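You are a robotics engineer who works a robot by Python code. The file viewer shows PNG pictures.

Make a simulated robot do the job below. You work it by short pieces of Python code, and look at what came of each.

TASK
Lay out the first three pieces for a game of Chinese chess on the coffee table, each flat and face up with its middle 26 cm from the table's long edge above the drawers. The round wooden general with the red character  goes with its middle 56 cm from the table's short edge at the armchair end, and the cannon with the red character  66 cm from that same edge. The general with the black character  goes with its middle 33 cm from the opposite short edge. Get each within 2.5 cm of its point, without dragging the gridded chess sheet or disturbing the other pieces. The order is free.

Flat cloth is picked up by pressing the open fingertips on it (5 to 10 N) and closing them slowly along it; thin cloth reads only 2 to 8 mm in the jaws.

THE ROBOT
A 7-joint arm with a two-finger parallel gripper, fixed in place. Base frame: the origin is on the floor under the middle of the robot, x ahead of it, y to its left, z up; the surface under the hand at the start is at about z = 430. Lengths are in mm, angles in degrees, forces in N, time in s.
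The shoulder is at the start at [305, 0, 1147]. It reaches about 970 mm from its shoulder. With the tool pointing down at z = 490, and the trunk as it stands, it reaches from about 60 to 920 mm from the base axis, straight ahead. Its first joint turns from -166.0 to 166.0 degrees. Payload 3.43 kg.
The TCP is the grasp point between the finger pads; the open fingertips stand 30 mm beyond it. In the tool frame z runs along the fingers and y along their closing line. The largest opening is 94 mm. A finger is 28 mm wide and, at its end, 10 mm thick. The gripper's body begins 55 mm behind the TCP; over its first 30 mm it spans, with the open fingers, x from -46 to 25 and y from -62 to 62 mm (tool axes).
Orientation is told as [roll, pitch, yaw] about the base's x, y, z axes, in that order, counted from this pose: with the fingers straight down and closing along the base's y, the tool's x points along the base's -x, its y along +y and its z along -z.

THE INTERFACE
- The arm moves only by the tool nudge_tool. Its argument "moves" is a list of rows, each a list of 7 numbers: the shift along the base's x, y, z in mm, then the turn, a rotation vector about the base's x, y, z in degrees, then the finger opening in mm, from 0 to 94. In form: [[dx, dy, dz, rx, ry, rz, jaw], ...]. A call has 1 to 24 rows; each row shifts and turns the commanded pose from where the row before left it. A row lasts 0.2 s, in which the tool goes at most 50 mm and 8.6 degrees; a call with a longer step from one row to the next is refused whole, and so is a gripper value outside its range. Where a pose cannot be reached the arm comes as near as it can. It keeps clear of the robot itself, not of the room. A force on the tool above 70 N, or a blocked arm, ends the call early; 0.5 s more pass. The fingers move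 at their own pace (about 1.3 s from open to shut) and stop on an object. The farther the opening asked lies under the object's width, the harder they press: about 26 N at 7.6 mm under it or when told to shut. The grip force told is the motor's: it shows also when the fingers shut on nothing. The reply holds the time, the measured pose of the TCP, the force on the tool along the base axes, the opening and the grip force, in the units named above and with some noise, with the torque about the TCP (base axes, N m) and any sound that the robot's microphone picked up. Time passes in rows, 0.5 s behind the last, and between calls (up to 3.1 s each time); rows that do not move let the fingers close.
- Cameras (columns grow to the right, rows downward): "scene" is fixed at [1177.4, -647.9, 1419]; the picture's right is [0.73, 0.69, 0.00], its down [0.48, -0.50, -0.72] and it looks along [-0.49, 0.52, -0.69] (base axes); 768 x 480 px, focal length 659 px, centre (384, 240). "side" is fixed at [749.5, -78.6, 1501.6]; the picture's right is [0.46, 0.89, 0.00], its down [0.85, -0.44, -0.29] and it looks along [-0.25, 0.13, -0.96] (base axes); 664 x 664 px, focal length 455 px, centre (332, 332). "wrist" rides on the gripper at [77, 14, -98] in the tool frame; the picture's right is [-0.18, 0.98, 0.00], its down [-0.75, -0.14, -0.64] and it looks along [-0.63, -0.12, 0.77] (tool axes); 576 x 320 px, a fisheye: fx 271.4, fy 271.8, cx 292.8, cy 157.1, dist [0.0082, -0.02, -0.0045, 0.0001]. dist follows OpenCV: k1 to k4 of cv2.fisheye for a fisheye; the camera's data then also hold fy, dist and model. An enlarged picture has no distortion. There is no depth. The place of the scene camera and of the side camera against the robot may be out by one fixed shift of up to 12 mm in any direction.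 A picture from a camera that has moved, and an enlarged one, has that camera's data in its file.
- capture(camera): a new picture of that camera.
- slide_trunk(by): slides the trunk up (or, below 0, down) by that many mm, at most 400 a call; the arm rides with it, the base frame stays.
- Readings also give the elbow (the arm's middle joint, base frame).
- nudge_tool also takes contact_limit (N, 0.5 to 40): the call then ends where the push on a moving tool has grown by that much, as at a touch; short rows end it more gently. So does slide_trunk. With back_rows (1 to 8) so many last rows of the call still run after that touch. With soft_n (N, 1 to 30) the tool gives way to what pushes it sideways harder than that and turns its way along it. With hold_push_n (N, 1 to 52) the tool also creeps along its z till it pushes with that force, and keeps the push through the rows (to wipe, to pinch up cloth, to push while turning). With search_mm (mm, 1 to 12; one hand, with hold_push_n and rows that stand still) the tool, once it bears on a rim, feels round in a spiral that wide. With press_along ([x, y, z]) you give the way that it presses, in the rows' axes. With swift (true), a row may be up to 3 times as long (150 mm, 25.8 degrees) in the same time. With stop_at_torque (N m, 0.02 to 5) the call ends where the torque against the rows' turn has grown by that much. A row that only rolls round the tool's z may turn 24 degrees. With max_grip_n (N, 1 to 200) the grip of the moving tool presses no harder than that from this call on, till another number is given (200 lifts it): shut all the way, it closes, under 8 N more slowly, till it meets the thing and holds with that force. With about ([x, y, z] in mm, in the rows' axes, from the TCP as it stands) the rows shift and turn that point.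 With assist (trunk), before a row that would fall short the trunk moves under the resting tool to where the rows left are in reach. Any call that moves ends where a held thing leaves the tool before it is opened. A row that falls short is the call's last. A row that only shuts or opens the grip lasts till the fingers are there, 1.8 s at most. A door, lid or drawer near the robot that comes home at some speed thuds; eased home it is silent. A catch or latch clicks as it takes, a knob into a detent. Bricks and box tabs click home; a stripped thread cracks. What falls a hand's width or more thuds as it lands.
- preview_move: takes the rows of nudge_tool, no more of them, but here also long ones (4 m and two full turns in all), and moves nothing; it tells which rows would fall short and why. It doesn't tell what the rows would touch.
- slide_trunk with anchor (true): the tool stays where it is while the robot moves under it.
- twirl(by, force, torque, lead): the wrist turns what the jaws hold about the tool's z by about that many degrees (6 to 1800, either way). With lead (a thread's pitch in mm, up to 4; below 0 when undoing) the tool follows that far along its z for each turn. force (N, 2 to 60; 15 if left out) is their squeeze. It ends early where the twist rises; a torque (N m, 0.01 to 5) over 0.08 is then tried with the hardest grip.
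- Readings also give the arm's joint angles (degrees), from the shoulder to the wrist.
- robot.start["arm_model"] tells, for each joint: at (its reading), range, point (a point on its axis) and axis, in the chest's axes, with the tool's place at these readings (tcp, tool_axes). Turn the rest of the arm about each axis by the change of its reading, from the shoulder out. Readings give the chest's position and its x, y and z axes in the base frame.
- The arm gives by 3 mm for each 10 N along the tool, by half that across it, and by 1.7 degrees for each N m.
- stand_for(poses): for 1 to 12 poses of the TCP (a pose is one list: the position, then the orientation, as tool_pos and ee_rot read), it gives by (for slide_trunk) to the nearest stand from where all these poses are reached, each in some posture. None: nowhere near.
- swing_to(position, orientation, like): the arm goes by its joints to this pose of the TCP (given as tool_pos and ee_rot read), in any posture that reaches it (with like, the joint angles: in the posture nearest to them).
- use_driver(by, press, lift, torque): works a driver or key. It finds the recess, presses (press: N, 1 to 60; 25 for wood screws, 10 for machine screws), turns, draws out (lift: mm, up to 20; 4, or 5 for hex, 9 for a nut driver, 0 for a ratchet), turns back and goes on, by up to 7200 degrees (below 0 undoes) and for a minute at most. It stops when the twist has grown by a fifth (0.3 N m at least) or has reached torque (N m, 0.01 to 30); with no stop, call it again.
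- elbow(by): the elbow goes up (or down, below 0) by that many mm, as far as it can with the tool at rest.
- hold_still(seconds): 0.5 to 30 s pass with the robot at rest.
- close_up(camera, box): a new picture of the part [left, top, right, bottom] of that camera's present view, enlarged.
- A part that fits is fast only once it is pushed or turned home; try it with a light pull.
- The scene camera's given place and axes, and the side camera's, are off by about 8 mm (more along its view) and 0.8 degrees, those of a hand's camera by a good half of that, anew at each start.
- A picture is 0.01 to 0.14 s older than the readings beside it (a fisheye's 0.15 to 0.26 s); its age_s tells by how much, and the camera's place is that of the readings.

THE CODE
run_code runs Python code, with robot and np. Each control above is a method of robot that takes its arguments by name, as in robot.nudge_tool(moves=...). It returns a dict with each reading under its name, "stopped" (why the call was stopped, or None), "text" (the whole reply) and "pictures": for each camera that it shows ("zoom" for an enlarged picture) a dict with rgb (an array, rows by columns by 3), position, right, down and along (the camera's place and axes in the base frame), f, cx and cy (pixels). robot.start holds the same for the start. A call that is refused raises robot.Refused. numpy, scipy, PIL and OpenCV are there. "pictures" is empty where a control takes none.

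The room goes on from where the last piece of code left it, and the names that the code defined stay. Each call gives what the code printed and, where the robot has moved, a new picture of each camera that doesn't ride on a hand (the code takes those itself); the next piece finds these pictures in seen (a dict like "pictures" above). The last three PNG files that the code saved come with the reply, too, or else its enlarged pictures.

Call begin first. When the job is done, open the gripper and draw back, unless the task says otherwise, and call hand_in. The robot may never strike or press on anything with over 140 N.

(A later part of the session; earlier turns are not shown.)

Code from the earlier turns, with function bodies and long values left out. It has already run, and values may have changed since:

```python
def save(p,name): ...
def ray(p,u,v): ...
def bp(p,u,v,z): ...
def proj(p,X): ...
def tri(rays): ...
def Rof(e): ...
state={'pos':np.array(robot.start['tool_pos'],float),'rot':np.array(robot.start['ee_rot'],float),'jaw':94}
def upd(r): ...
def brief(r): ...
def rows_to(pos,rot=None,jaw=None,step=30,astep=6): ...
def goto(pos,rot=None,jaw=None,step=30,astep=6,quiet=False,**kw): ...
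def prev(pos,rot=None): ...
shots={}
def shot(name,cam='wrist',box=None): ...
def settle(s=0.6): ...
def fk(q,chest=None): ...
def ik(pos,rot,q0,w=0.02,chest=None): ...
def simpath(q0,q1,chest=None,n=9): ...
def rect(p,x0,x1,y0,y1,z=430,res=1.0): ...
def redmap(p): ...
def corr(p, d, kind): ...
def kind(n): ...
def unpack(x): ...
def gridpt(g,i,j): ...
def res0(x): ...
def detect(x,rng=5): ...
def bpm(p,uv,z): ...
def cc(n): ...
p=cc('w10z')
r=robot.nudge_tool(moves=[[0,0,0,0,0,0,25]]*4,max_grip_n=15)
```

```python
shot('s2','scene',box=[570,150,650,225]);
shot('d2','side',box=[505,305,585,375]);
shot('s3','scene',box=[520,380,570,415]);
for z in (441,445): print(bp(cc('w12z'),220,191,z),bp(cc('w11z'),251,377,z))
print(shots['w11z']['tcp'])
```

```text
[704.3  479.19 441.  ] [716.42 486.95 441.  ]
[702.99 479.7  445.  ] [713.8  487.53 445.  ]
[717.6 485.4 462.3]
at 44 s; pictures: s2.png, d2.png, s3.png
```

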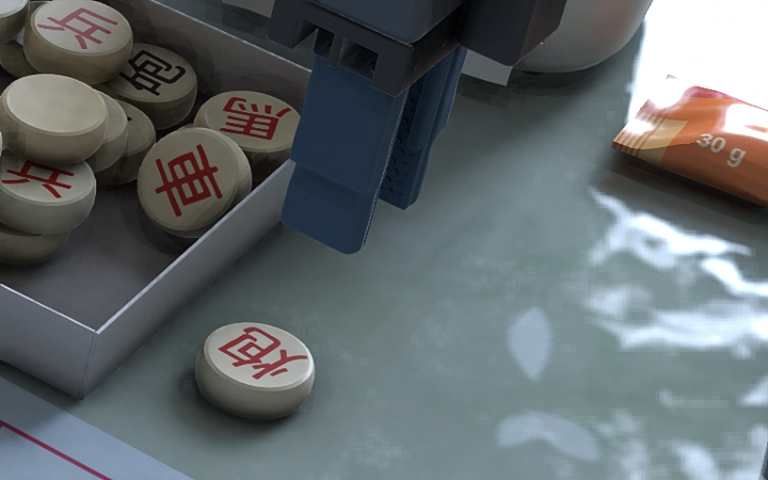

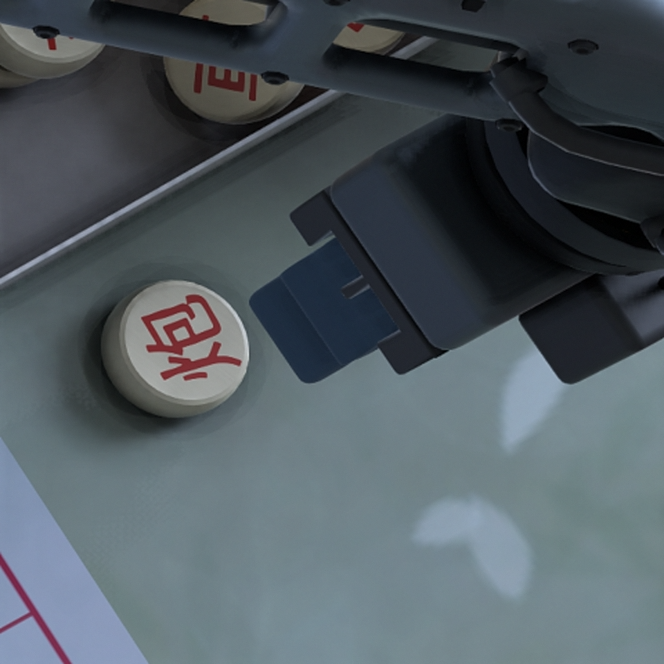

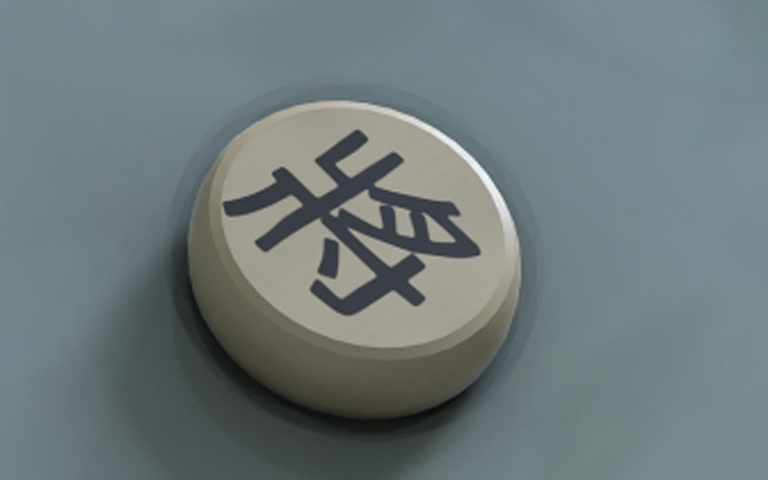

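```python
print(tri([ray(cc('w12z'),220,191),ray(cc('d2'),185,334),ray(cc('s2'),257,352)]))
goto([704.5,479,500],[0,0,0],jaw=62,step=15);
goto([704.5,479,470],[0,0,0],step=10);brief(settle())
shot('w13z',box=[200,20,400,180]);
r=robot.nudge_tool(moves=[[0,0,-1.0,0,0,0,62]]*18,contact_limit=4);upd(r);print(r['text'])
brief(settle());print(state['last']['mean force'])
shot('w14z',box=[200,20,400,180]);
shot('s4','scene',box=[560,170,630,230]);
```

```text
(array([703.53, 478.94, 440.32]), [0.964413441508825, 1.0263217555863806, 0.42885938062135825])
t 45.2 pos [703.9, 478.9, 499.6] rot [0.2, -0.2, -0.1] F [0.5, -0.8, 0.5] gap 61.8 grip 0.1 stopped None
t 46.2 pos [704.7, 479.0, 471.2] rot [0.1, 0.0, 0.0] F [0.4, 0.2, 0.5] gap 61.8 grip 0.2 stopped None
t 46.8 pos [704.7, 478.9, 471.3] rot [0.1, 0.0, 0.0] F [0.3, 0.0, -0.7] gap 61.8 grip 0.0 stopped None
time_s: 49.9
tool_pos: [705.1, 478.6, 460.1]
ee_rot: [0.1, 0.0, 0.0]
contact_force: [-0.1, -0.2, 0.1]
torque: [-0.08, 0.02, -0.02]
finger_gap: 61.9
grasp_force: 0.7
joint angles: [-54.2, 36.2, 8.8, 50.9, -5.1, -86.7, 47.5]
elbow: [464.0, 214.3, 725.3]
joints allow a turn about the tool's z of: [140.0, -240.0]
trunk travel left (down, up): [-143.0, 347.0]
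chest position: [308.3, -0.0, 1026.3]
chest axes: [[1.0, 0.0, -0.0014], [0.0, 1.0, -0.001], [0.0014, 0.001, 1.0]]
stopped in row 13: the force on the tool changed by as much as was asked; the commanded pose now lies on the row's line, as far along as the tool got
t 50.5 pos [705.5, 479.0, 460.2] rot [0.1, 0.1, 0.0] F [-0.7, -0.7, 0.9] gap 61.8 grip 0.4 stopped None
[-0.2, -0.08, 0.71]
at 51 s; pictures: scene, side, w13z.png, w14z.png, s4.png
```

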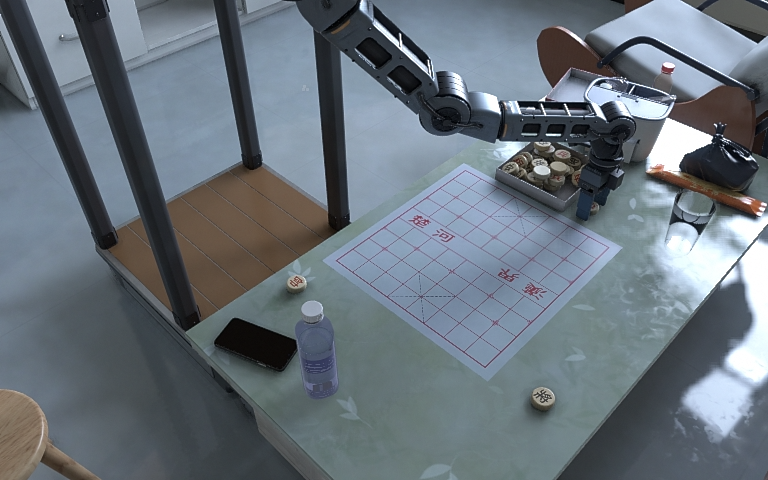

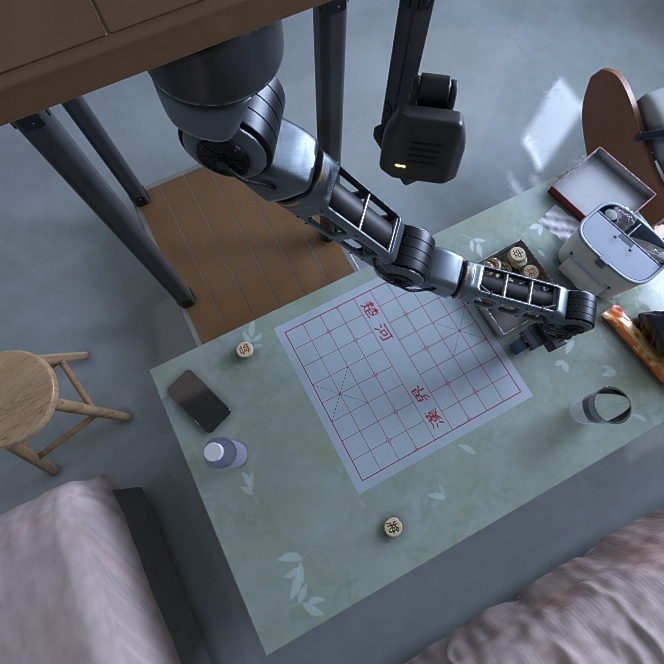

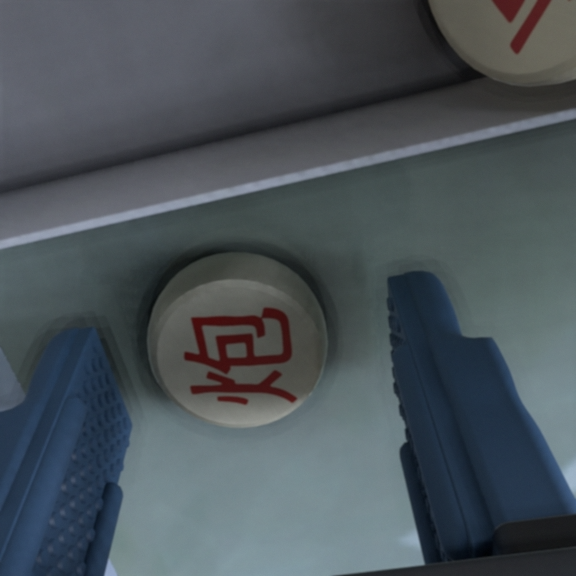

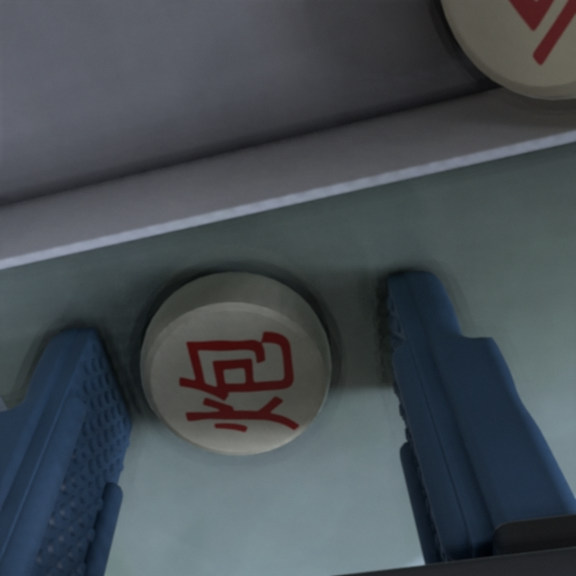

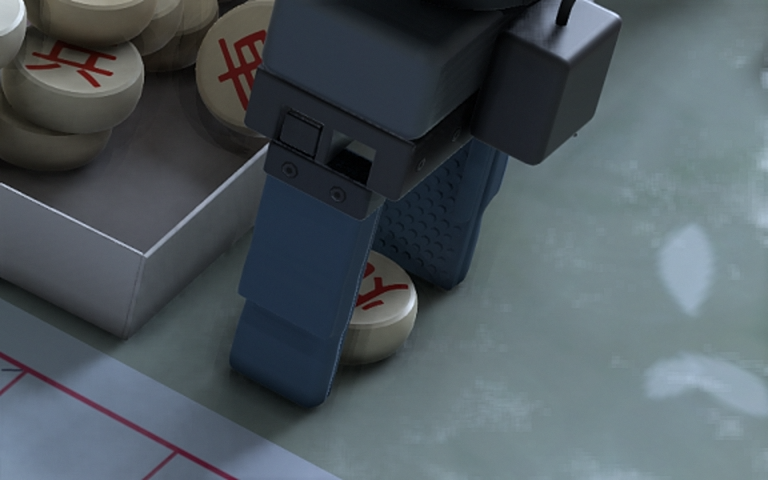

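```python
p=cc('w14z');zt=state['pos'][2]-30
for a in [(236,272),(236,455),(141,365),(331,365),(236,363)]: print(a,bp(p,*a,zt+7))
print('tips',bp(p,97,329,zt),bp(p,389,279,zt),bp(p,132,422,zt))
r=robot.nudge_tool(moves=[[-1,0.5,0.5,0,0,0,50]]);upd(r);brief(r)
r=robot.nudge_tool(moves=[[0,0,0,0,0,0,25]]*4,max_grip_n=24);upd(r);state['jaw']=25;brief(r)
shot('w15z',box=[200,20,400,180]);
r=robot.nudge_tool(moves=[[0,0,3,0,0,0,25]]*4);upd(r);brief(r)
shot('w16z',box=[200,20,400,180]);
brief(settle(3))
shot('w17z',box=[200,20,400,180]);
```

```text
(236, 272) [680.98 482.84 437.2 ]
(236, 455) [724.65 473.49 437.2 ]
(141, 365) [697.38 459.26 437.2 ]
(331, 365) [704.51 497.87 437.2 ]
(236, 363) [700.48 478.67 437.2 ]
tips [691.24 450.5  430.2 ] [691.1  511.64 430.2 ] [716.09 450.24 430.2 ]
t 51.7 pos [705.1, 478.9, 461.0] rot [-0.1, 0.3, -0.1] F [-0.4, 1.1, -0.4] gap 51.6 grip 0.2 stopped None
t 52.9 pos [704.8, 478.7, 460.9] rot [-0.2, 0.3, -0.1] F [0.5, -0.1, -0.6] gap 39.2 grip 26.3 stopped None
t 54.2 pos [706.2, 480.2, 473.9] rot [-0.2, 0.3, -0.1] F [0.0, 0.4, 0.0] gap 39.2 grip 26.0 stopped None
t 57.2 pos [706.0, 480.1, 473.6] rot [-0.2, 0.3, -0.1] F [1.0, 0.9, -0.2] gap 39.2 grip 25.8 stopped None
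at 57 s; pictures: scene, side, w15z.png, w16z.png, w17z.png
```

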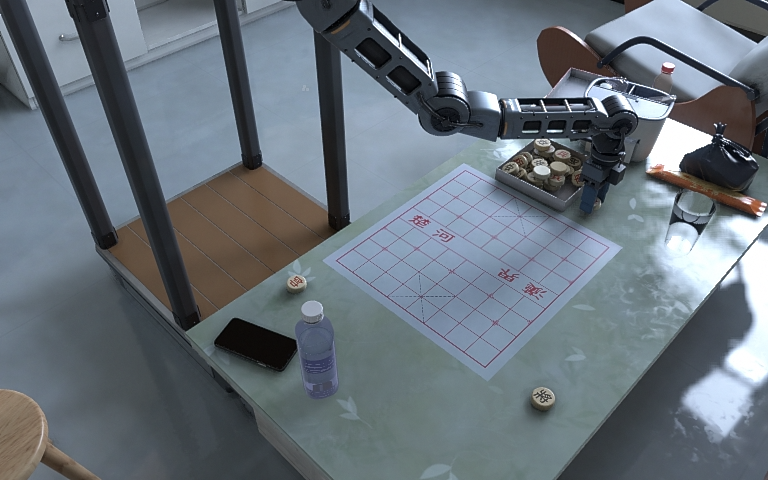

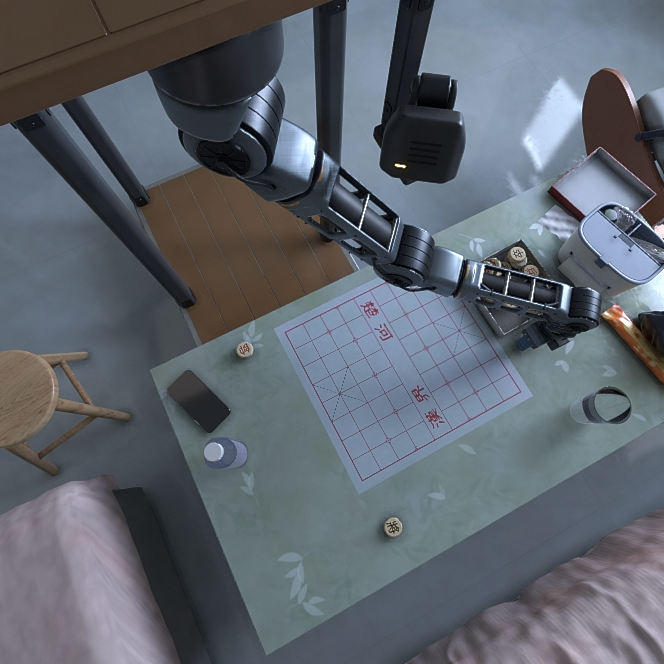

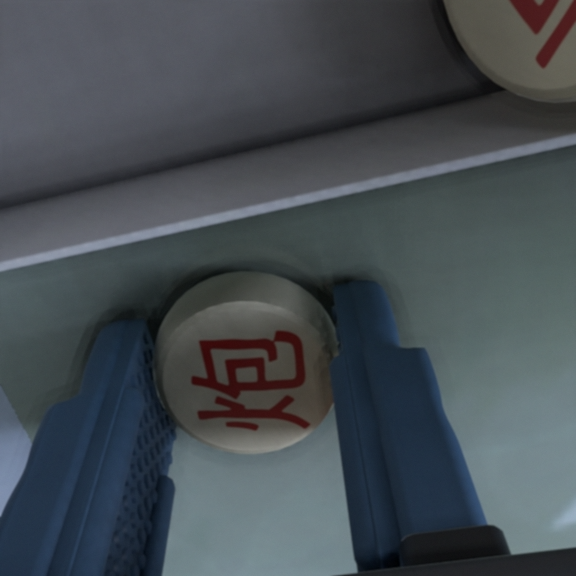

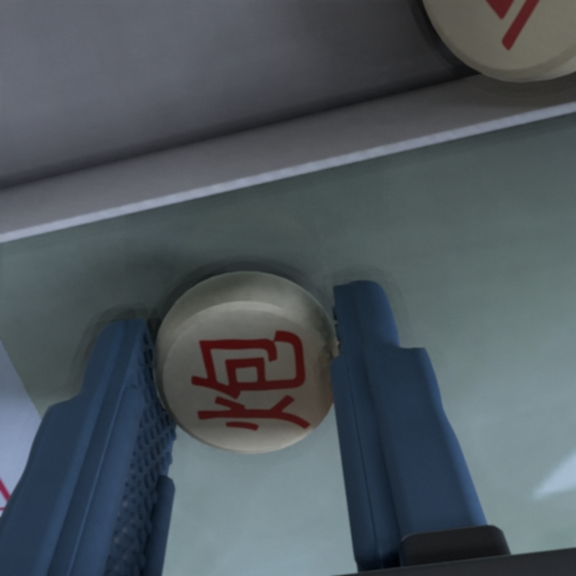

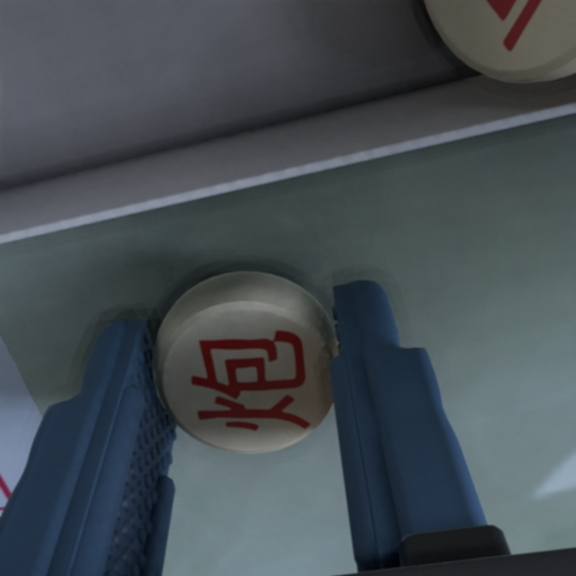

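```python
prev([708,370,478]);
r=goto([708,370,478],[0,0,0],step=10)
if not r['stopped']: r=goto([608.5,297.5,476],[0,0,0],step=10)
print(r['joint angles'],r['elbow'])
shot('w18z',box=[200,20,400,180]);
```

```text
every row is in reach
t 60.0 pos [706.7, 369.2, 478.4] rot [0.3, 0.1, -0.1] F [-0.5, -0.2, -0.6] gap 39.2 grip 25.6 stopped None
t 63.0 pos [606.1, 297.0, 474.2] rot [-0.1, -0.3, 0.2] F [-0.4, -1.0, -0.6] gap 39.2 grip 26.4 stopped None
[-52.5, 4.0, 8.3, 100.9, -0.8, -104.5, 43.8] [347.6, 48.3, 627.0]
at 63 s; pictures: scene, side, w18z.png
```

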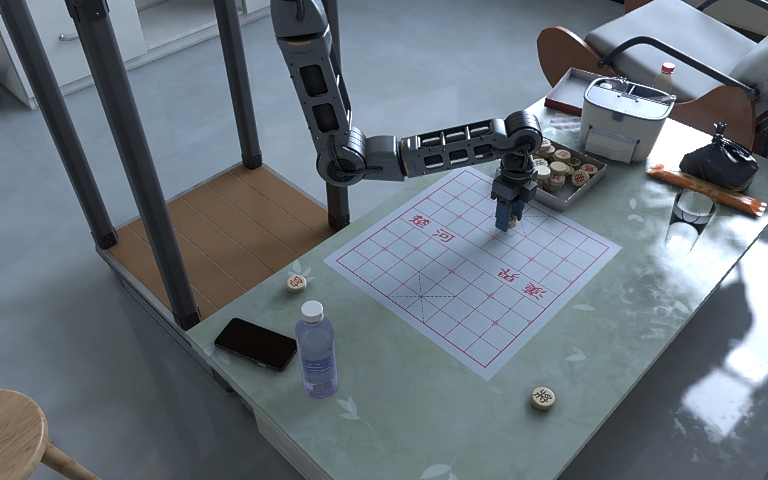

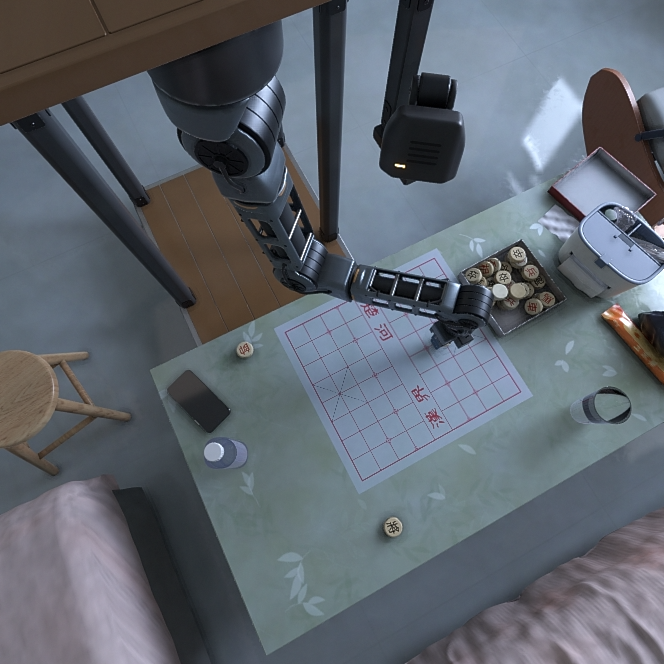

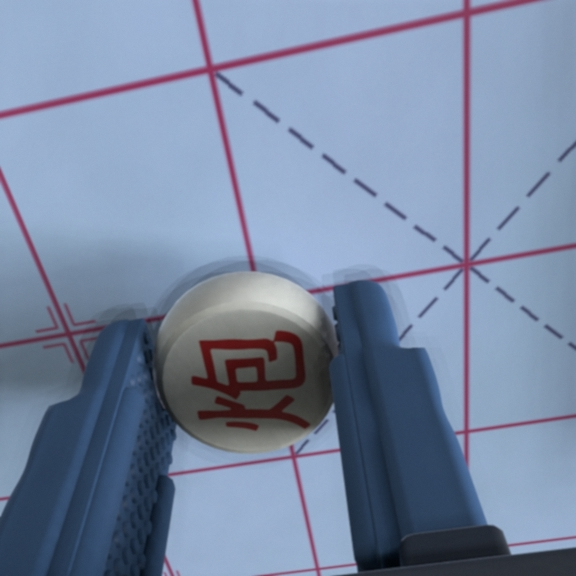

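```python
def lower(n=14,lim=2.5,dz=0.8):
    r=robot.nudge_tool(moves=[[0,0,-dz,0,0,0,state['jaw']]]*n,contact_limit=lim);upd(r);brief(r)
    r2=settle(0.6);print('mean',r2['mean force'],r2['tool_pos'],r2['torque']);return r
goto([608.5,297.5,467],[0,0,0],step=5)
r=lower()
shot('w19z',box=[200,20,400,180]);
```

```text
t 63.7 pos [611.6, 297.9, 468.4] rot [-0.1, -0.2, 0.2] F [-0.5, 0.0, -0.6] gap 39.2 grip 25.7 stopped None
t 66.7 pos [610.3, 298.0, 460.5] rot [-0.1, -0.3, 0.2] F [0.2, 0.0, 0.3] gap 39.2 grip 26.3 stopped stopped in row 13: the force on the tool changed by as much as was asked; the commanded pose now lies on the row's line, as far along as the tool got
mean [-0.04, 0.2, -0.02] [610.2, 298.0, 460.5] [0.03, -0.01, 0.01]
at 67 s; pictures: scene, side, w19z.png
```

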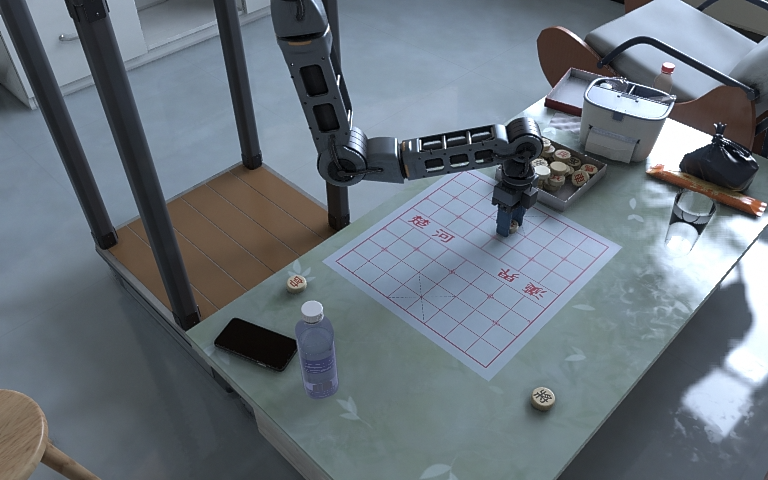

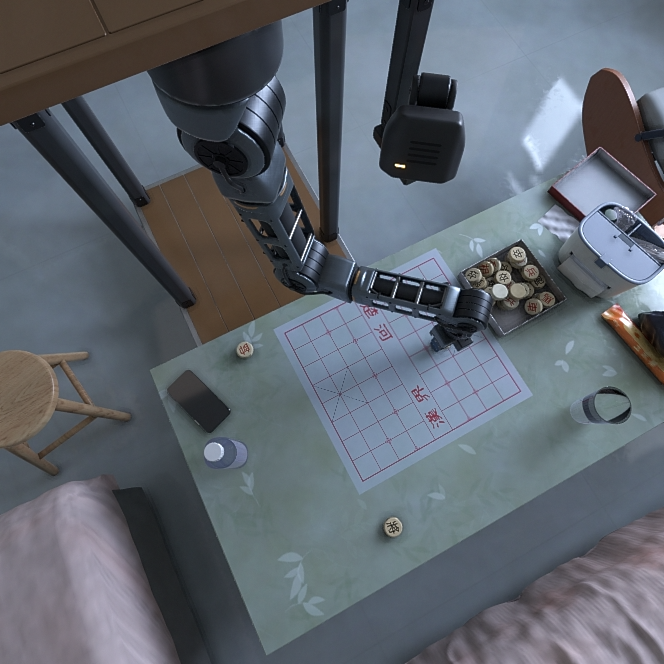

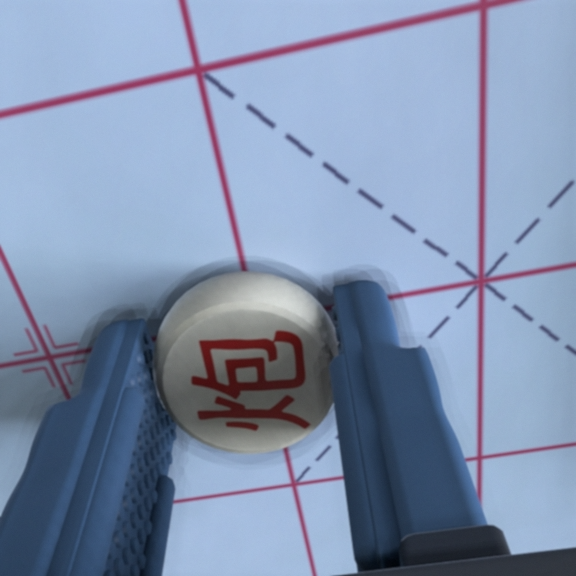

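```python
def release(op=52):
    r=robot.nudge_tool(moves=[[0,0,0.7,0,0,0,state['jaw']]]);upd(r);brief(r)
    r=robot.nudge_tool(moves=[[0,0,0,0,0,0,op]]*3);upd(r);state['jaw']=op;brief(r)
    r=robot.nudge_tool(moves=[[0,0,5,0,0,0,op]]*4+[[0,0,20,0,0,0,op]]*4);upd(r);brief(r)
release()
brief(settle())
shot('w20');shot('w20z',box=[200,0,400,140]);
r=robot.slide_trunk(by=110);upd(r);brief(r)
prev([407,-141,560],[0,0,0])
```

```text
t 67.6 pos [610.2, 298.0, 460.6] rot [-0.1, -0.3, 0.2] F [-0.1, -0.7, 0.7] gap 39.2 grip 25.8 stopped None
t 68.8 pos [610.0, 297.5, 460.9] rot [-0.1, -0.2, 0.2] F [0.2, 0.9, -0.1] gap 52.2 grip 0.1 stopped None
t 74.3 pos [609.5, 298.2, 561.3] rot [-0.1, -0.2, 0.2] F [-0.8, 0.5, -0.2] gap 52.2 grip 0.0 stopped None
t 74.9 pos [609.6, 298.0, 560.9] rot [-0.2, -0.2, 0.2] F [-0.5, -0.6, 0.2] gap 52.2 grip 0.1 stopped None
t 76.8 pos [610.6, 300.0, 670.4] rot [-0.2, -0.2, 0.2] F [0.1, 0.8, 0.5] gap 52.2 grip 0.0 stopped None
would fall short: row 2, 3 (row 2: joint 3 at its end (1 is at the shoulder); short by 21.0 mm and 0.0 degrees; another posture of the arm reaches the last pose; with assist the robot looks for a place from which the rows are in reach)
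at 77 s; pictures: scene, side, w20.png, w20z.png
```

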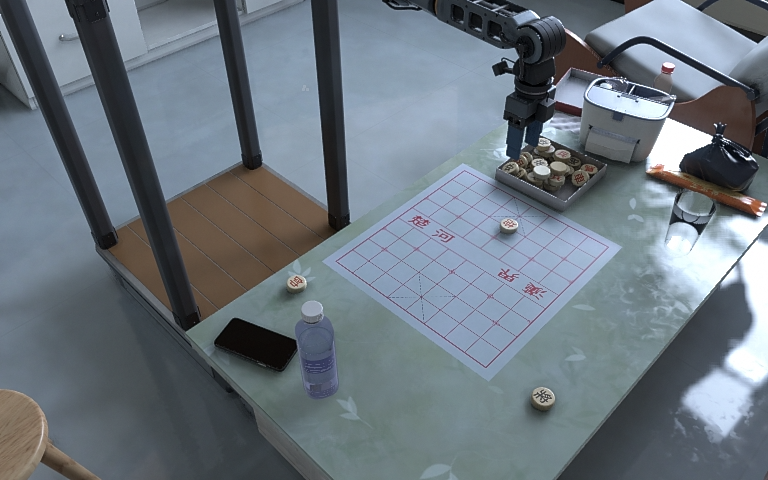

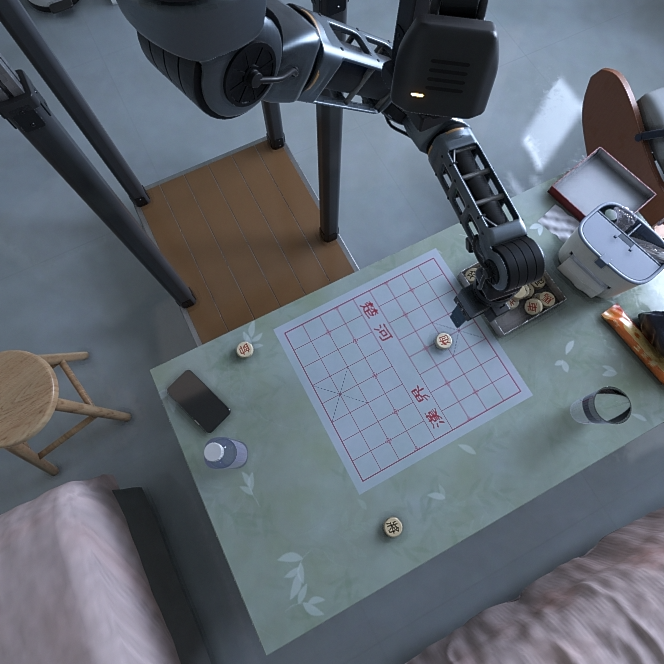

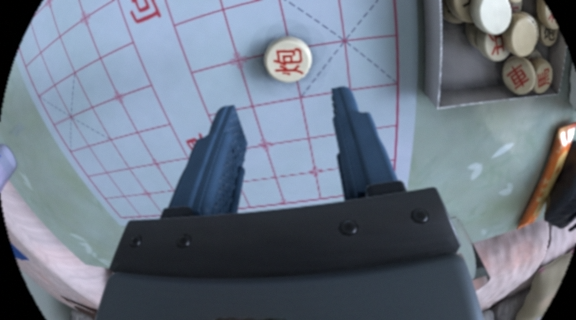

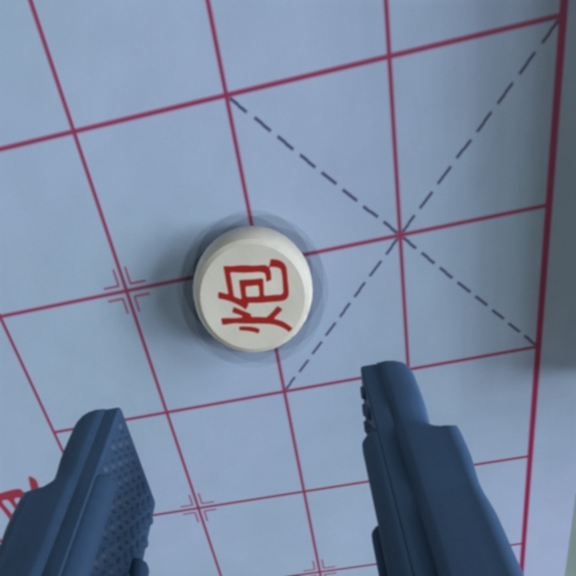

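```python
print(bp(cc('w20z'),254,297,442))
q=state['last']['joint angles'];print(q,state['last']['elbow'],state['last']['chest position'])
ch=np.array(state['last']['chest position'])+[0,0,60]
for P,rot,q0 in [([430,-120,660],[0,0,0],[20,-30,10,120,0,-90,-30]),([520,0,660],[0,0,0],[0,-20,0,120,0,-100,0])]:
    qq,e=ik(np.array(P,float),rot,np.array(q0,float),chest=ch);print(P,qq,e)
    simpath(q,qq,ch)
```

```text
[609.79 298.47 442.  ]
[-106.8, 53.2, 103.4, 110.6, -51.2, -91.8, -7.7] [249.5, 316.5, 892.5] [306.7, -0.1, 1136.8]
[430, -120, 660] [ 22.09 -34.1   11.4  133.34   6.42 -99.74 -30.48] 0.0017863246308063134
0.0 tcp [610.67 297.48 733.42] z-axis [0.01, -0.0, -1.0] elbow [250.54 314.25 949.32] wrist [609.34 297.54 938.41]
0.12 tcp [730.63 182.24 770.7 ] z-axis [0.22, -0.06, -0.97] elbow [341.65 270.23 899.07] wrist [685.62 194.41 970.32]
0.25 tcp [790.05  57.35 804.09] z-axis [0.36, -0.17, -0.92] elbow [400.27 197.01 857.46] wrist [716.76  92.98 992.19]
0.38 tcp [797.87 -55.83 821.34] z-axis [0.41, -0.29, -0.86] elbow [417.52 111.93 825.52] wrist [713.48   3.89 998.36]
0.5 tcp [ 765.07 -145.73  815.26] z-axis [0.39, -0.38, -0.84] elbow [392.82  34.44 804.24] wrist [684.39 -68.69 987.25]
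0.62 tcp [ 700.21 -205.08  785.79] z-axis [0.32, -0.41, -0.86] elbow [334.13 -17.61 794.6 ] wrist [ 634.8  -122.01  961.42]
0.75 tcp [ 611.72 -225.56  740.44] z-axis [0.21, -0.36, -0.91] elbow [256.52 -31.46 797.44] wrist [ 569.51 -151.54  926.9 ]
0.88 tcp [ 513.86 -198.15  692.92] z-axis [0.08, -0.23, -0.97] elbow [179.51  -2.25 813.41] wrist [ 496.77 -151.7   891.85]
1.0 tcp [ 430. -120.  660.] z-axis [0.0, -0.0, -1.0] elbow [123.15  65.64 842.81] wrist [ 430.02 -120.04  865.  ]
[520, 0, 660] [  -0.01  -26.13   -0.03  129.68   -0.03 -103.6     0.03] 0.0010357912086593154
0.0 tcp [610.67 297.48 733.42] z-axis [0.01, -0.0, -1.0] elbow [250.54 314.25 949.32] wrist [609.34 297.54 938.41]
0.12 tcp [721.52 217.57 778.44] z-axis [0.22, -0.04, -0.97] elbow [328.24 277.49 904.47] wrist [676.06 225.27 978.19]
0.25 tcp [785.19 134.   816.42] z-axis [0.37, -0.12, -0.92] elbow [382.76 218.33 866.19] wrist [ 708.61  157.77 1005.09]
0.38 tcp [809.17  60.1  835.12] z-axis [0.45, -0.2, -0.87] elbow [407.68 147.19 835.11] wrist [ 716.24  100.57 1013.31]
0.5 tcp [800.79   1.26 827.9 ] z-axis [0.47, -0.26, -0.85] elbow [400.78  76.04 812.03] wrist [ 705.33   53.97 1001.49]
0.62 tcp [763.76 -40.15 795.58] z-axis [0.42, -0.28, -0.86] elbow [364.41  16.93 797.88] wrist [678.31  17.42 972.81]
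0.75 tcp [699.85 -59.6  746.65] z-axis [0.31, -0.26, -0.91] elbow [305.34 -19.62 793.69] wrist [635.86  -7.08 934.19]
0.88 tcp [614.19 -48.9  695.64] z-axis [0.16, -0.17, -0.97] elbow [234.1  -26.28 800.46] wrist [580.62 -14.63 894.95]
1.0 tcp [520.  -0. 660.] z-axis [-0.0, -0.0, -1.0] elbow [163.61  -0.26 818.99] wrist [520.01  -0.06 865.  ]
at 77 s; pictures: none, as the robot has not moved
```

```python
r=robot.slide_trunk(by=60);upd(r);brief(r)
try:
    r=robot.swing_to(position=[520,0,660],orientation=[0,0,0],like=[0,-26,0,130,0,-104,0]);upd(r);print(r['text'])
except robot.Refused as e: print('refused',e)
prev([409,-141,560],[0,0,0]);prev([409,-141,460],[0,0,0])
```

```text
t 78.2 pos [611.5, 297.7, 732.9] rot [-0.1, -0.2, 0.2] F [-0.3, 0.3, -0.2] gap 52.2 grip 0.1 stopped None
time_s: 83.8
tool_pos: [519.7, -1.0, 660.6]
ee_rot: [-0.3, 0.1, 0.1]
contact_force: [0.6, -0.3, -0.8]
torque: [-0.01, -0.05, 0.0]
finger_gap: 52.2
grasp_force: 0.0
joint angles: [-0.3, -26.0, 0.0, 129.9, -0.3, -103.9, 0.2]
elbow: [162.7, -1.2, 818.1]
trunk travel left (down, up): [-313.0, 177.0]
chest position: [305.6, -1.2, 1198.0]
chest axes: [[1.0, 0.0, -0.001], [0.0, 1.0, -0.0002], [0.001, 0.0002, 1.0]]
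every row is in reach
every row is in reach
at 84 s; pictures: scene, side
```

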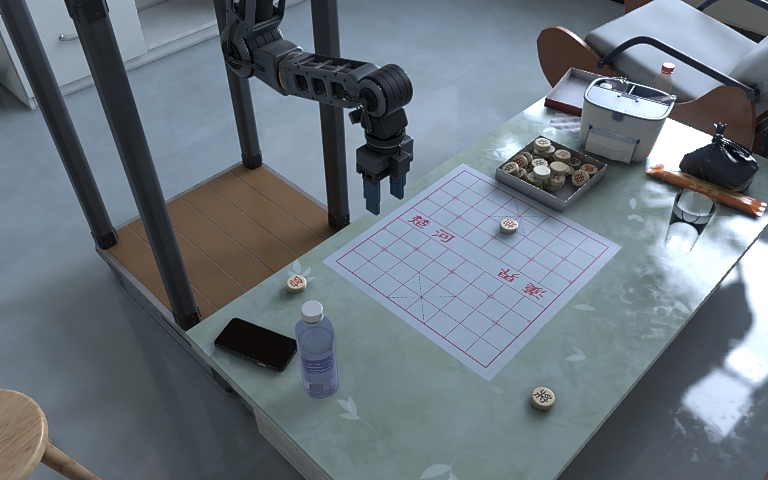

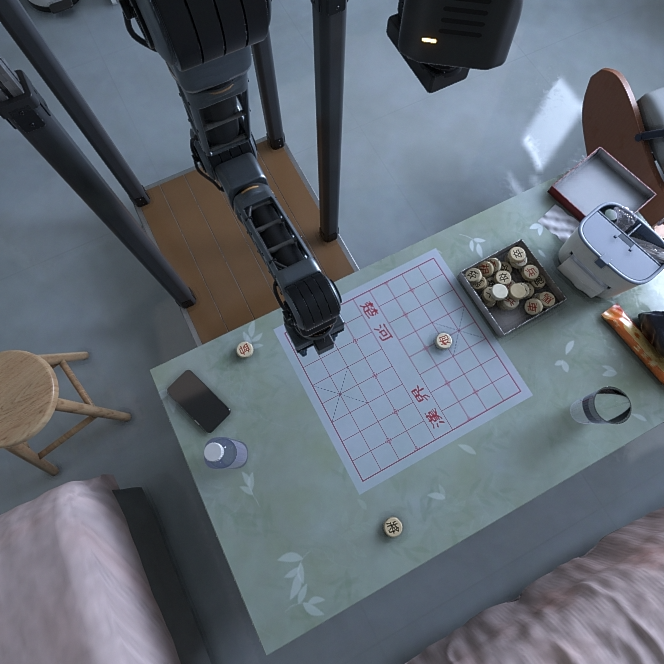

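```python
r=robot.slide_trunk(by=-40);upd(r)
goto([409,-141,540],[0,0,0],jaw=62,step=20)
goto([409,-141,490],[0,0,0],step=10);brief(settle());print(state['last']['joint angles'])
shot('w21');shot('w21z',box=[200,20,400,180]);
```

```text
t 87.9 pos [409.4, -141.7, 538.3] rot [-0.1, -0.2, 0.1] F [-0.2, -0.1, -0.4] gap 62.2 grip 0.0 stopped None
t 89.4 pos [408.5, -142.4, 490.7] rot [0.4, 0.2, 0.1] F [-0.8, -0.6, 0.1] gap 62.2 grip 0.1 stopped None
t 90.0 pos [408.4, -142.7, 490.6] rot [0.4, 0.2, 0.1] F [0.1, -0.4, -0.4] gap 62.2 grip 0.2 stopped None
[2.4, -35.9, 21.1, 111.0, 12.8, -77.5, -22.7]
at 90 s; pictures: scene, side, w21.png, w21z.png
```

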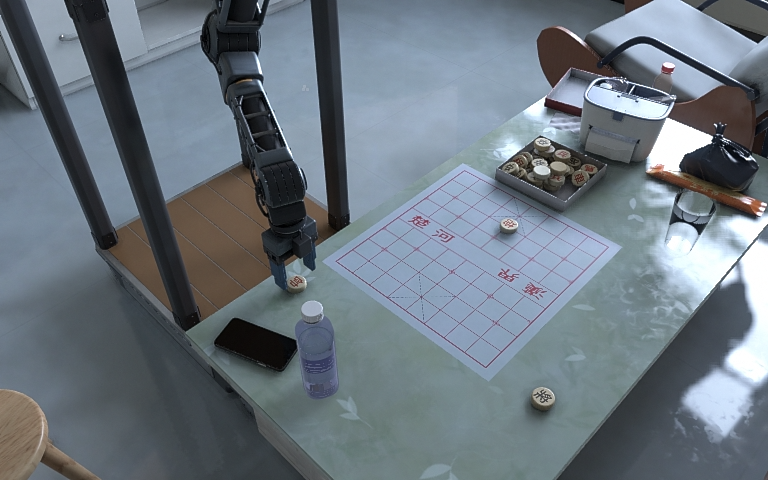

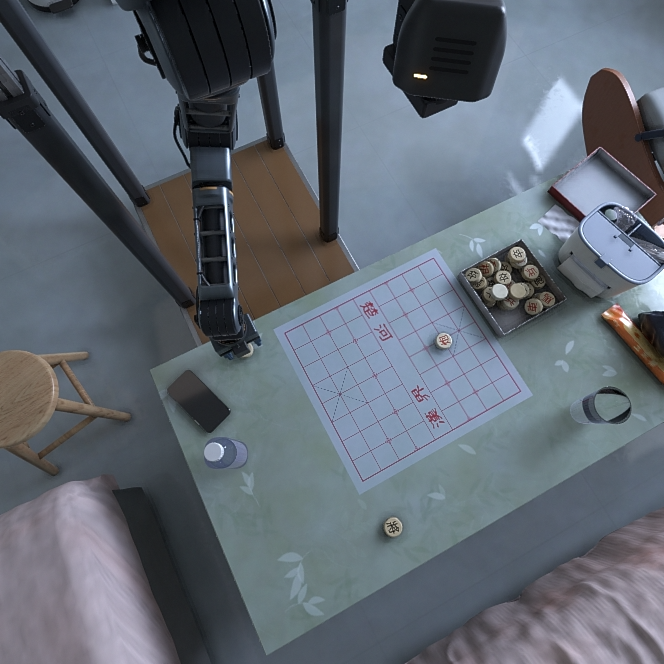

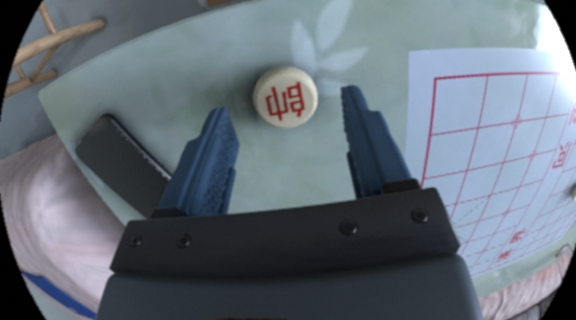

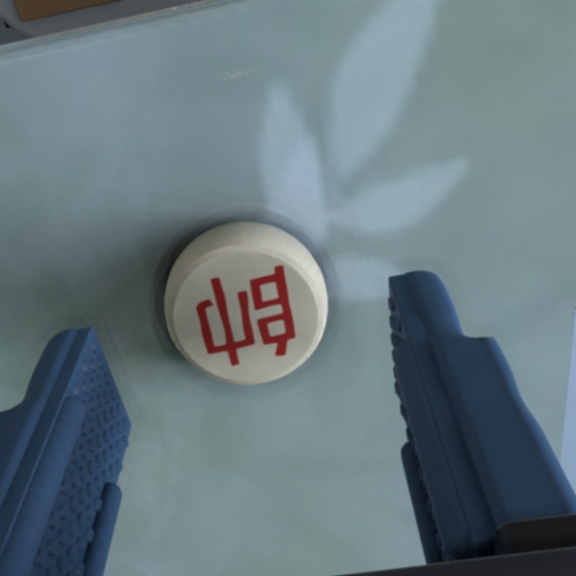

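```python
c=bp(cc('w21z'),246,315,442);print(c)
goto([c[0]+0.5,c[1]-1,469],[0,0,0],step=8)
r=lower(n=16,lim=3.5,dz=0.9)
shot('w22z',box=[200,20,400,180]);
```

```text
[ 405.58 -142.54  442.  ]
t 90.9 pos [405.3, -142.3, 469.0] rot [0.1, -0.1, -0.3] F [-0.7, -0.1, -0.7] gap 62.2 grip 0.0 stopped None
t 93.8 pos [406.1, -143.6, 460.1] rot [0.0, 0.0, -0.4] F [-0.8, 0.8, 0.0] gap 62.2 grip 0.1 stopped stopped in row 12: the force on the tool changed by as much as was asked; the commanded pose now lies on the row's line, as far along as the tool got
mean [-0.97, 0.51, 0.72] [406.2, -143.6, 460.1] [-0.05, -0.01, -0.03]
at 94 s; pictures: scene, side, w22z.png
```

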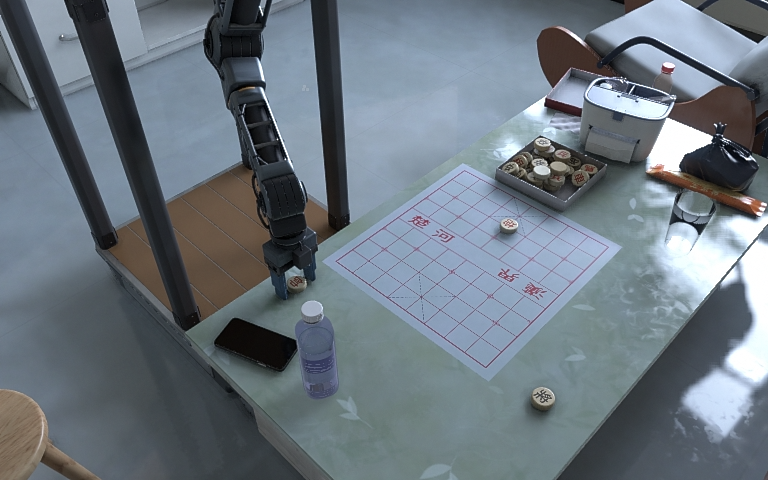

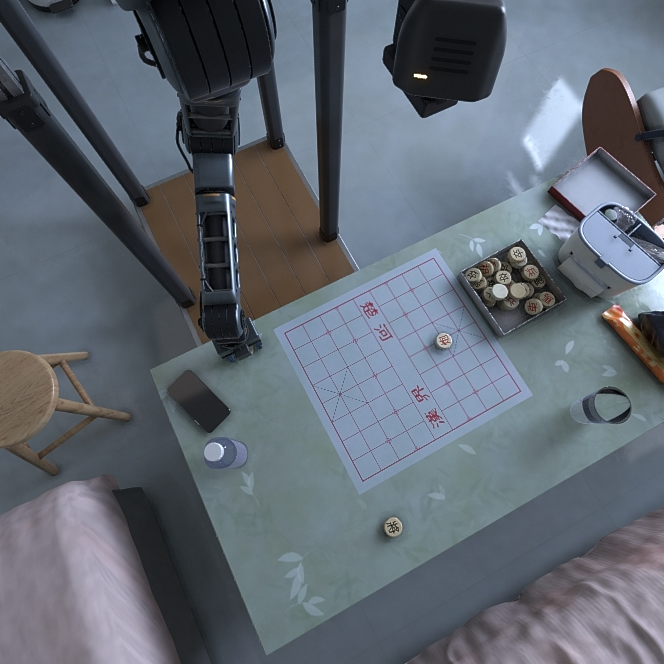

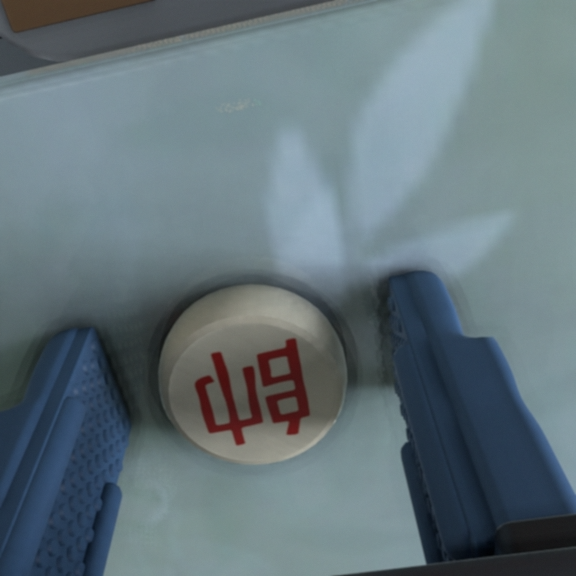

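```python
def grip():
    r=robot.nudge_tool(moves=[[0,0,0.8,0,0,0,50]]);upd(r);brief(r)
    r=robot.nudge_tool(moves=[[0,0,0,0,0,0,25]]*4,max_grip_n=24);upd(r);state['jaw']=25;brief(r)
    shot('ga',box=[200,20,400,180]);a=shots['ga']['rgb']
    r=robot.nudge_tool(moves=[[0,0,3,0,0,0,25]]*4);upd(r);brief(r)
    brief(settle(2.5))
    shot('gb',box=[200,20,400,180]);
print('edge',bp(cc('w22z'),0,92,428),bp(cc('w22z'),370,0,428))
grip()
rows=rows_to([520,0,478],[0,0,-20],step=60)
sv=dict(state);state['pos']=np.array([520,0,478.]);state['rot']=np.array([0,0,-20.]);rows+=rows_to([530,390,478],[0,0,-88],step=60,astep=15)
state['pos']=np.array([530,390,478.]);state['rot']=np.array([0,0,-88.]);rows+=rows_to([606,396,461],None,step=60)
state.update(sv);print(robot.preview_move(moves=rows)['text'])
```

```text
edge [ 347.13 -174.79  428.  ] [ 345.96 -111.18  428.  ]
t 95.2 pos [406.4, -144.2, 461.0] rot [0.0, 0.0, -0.4] F [0.5, 1.2, -0.8] gap 50.3 grip 0.1 stopped None
t 96.6 pos [406.9, -144.2, 460.7] rot [-0.1, 0.1, -0.5] F [-0.3, -0.1, -0.1] gap 39.1 grip 25.9 stopped None
t 97.9 pos [406.4, -141.8, 473.4] rot [-0.1, 0.1, -0.4] F [-0.1, 0.7, -0.3] gap 39.1 grip 26.1 stopped None
t 100.4 pos [406.4, -141.8, 473.4] rot [-0.1, 0.1, -0.5] F [0.1, -0.2, 0.4] gap 39.1 grip 25.6 stopped None
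every row is in reach
at 100 s; pictures: scene, side, ga.png, gb.png
```

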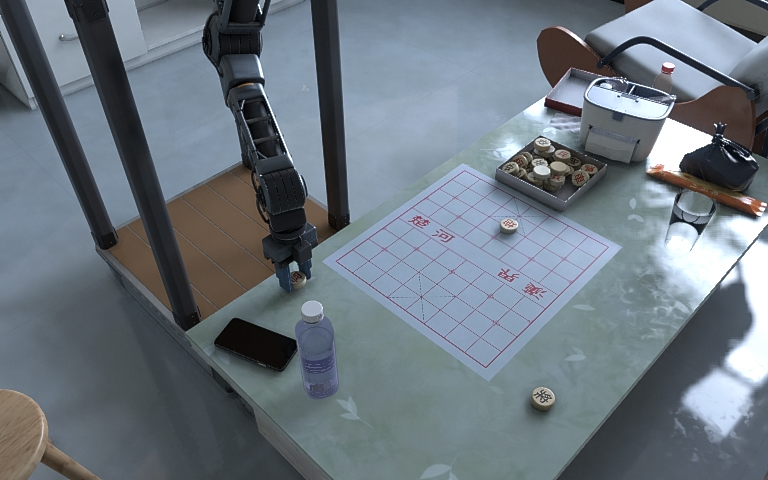

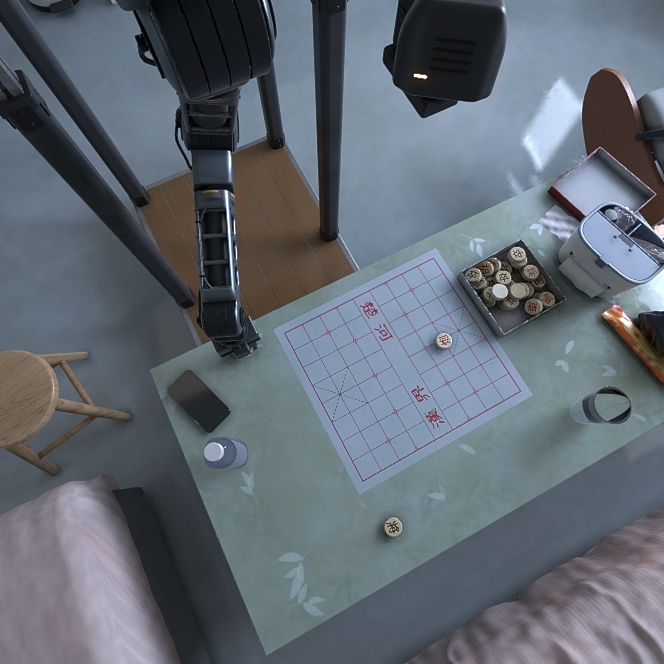

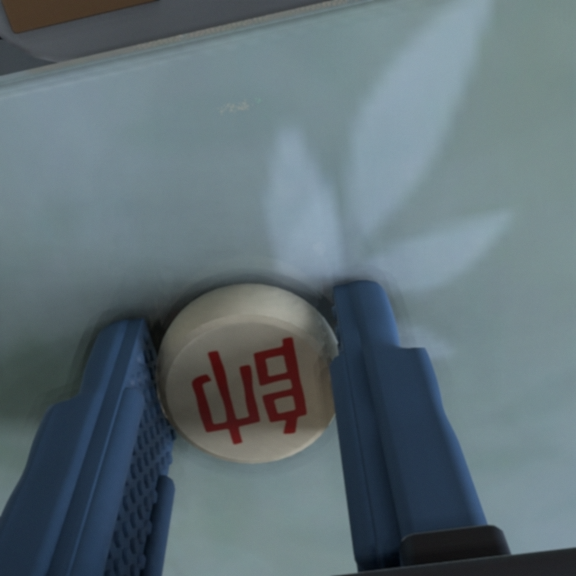

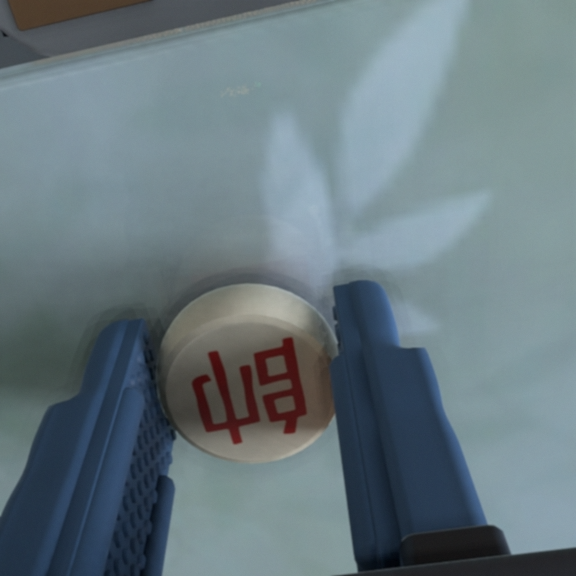

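```python
r=goto([440,-100,481],[0,0,-5],step=10)
if not r['stopped']: r=goto([520,20,481],[0,0,-30],step=12,astep=3)
if not r['stopped']: r=goto([525,250,481],[0,0,-88],step=12,astep=3)
if not r['stopped']: r=goto([540,365,480],[0,0,-88],step=10,astep=3)
print(r['joint angles'],r['elbow'])
shot('w23');shot('w23z',box=[150,0,450,200]);shot('s5','scene',box=[440,110,620,250]);
```

```text
t 101.9 pos [440.1, -100.0, 478.9] rot [0.0, 0.0, -4.9] F [-0.5, -0.4, -0.3] gap 39.1 grip 26.2 stopped None
t 104.9 pos [520.8, 15.9, 483.8] rot [0.0, 0.1, -29.9] F [0.2, 0.0, -0.4] gap 39.1 grip 26.3 stopped None
t 109.3 pos [523.1, 251.3, 482.1] rot [0.1, -0.2, -87.8] F [-0.6, -0.3, -0.4] gap 39.1 grip 25.5 stopped None
t 112.8 pos [539.6, 366.6, 480.3] rot [-0.1, 0.2, -88.2] F [-0.2, 0.7, -0.6] gap 39.1 grip 26.1 stopped None
[61.8, -25.6, -87.8, 77.5, -26.0, -77.7, 119.8] [258.2, 170.6, 795.1]
at 113 s; pictures: scene, side, w23.png, w23z.png, s5.png
```

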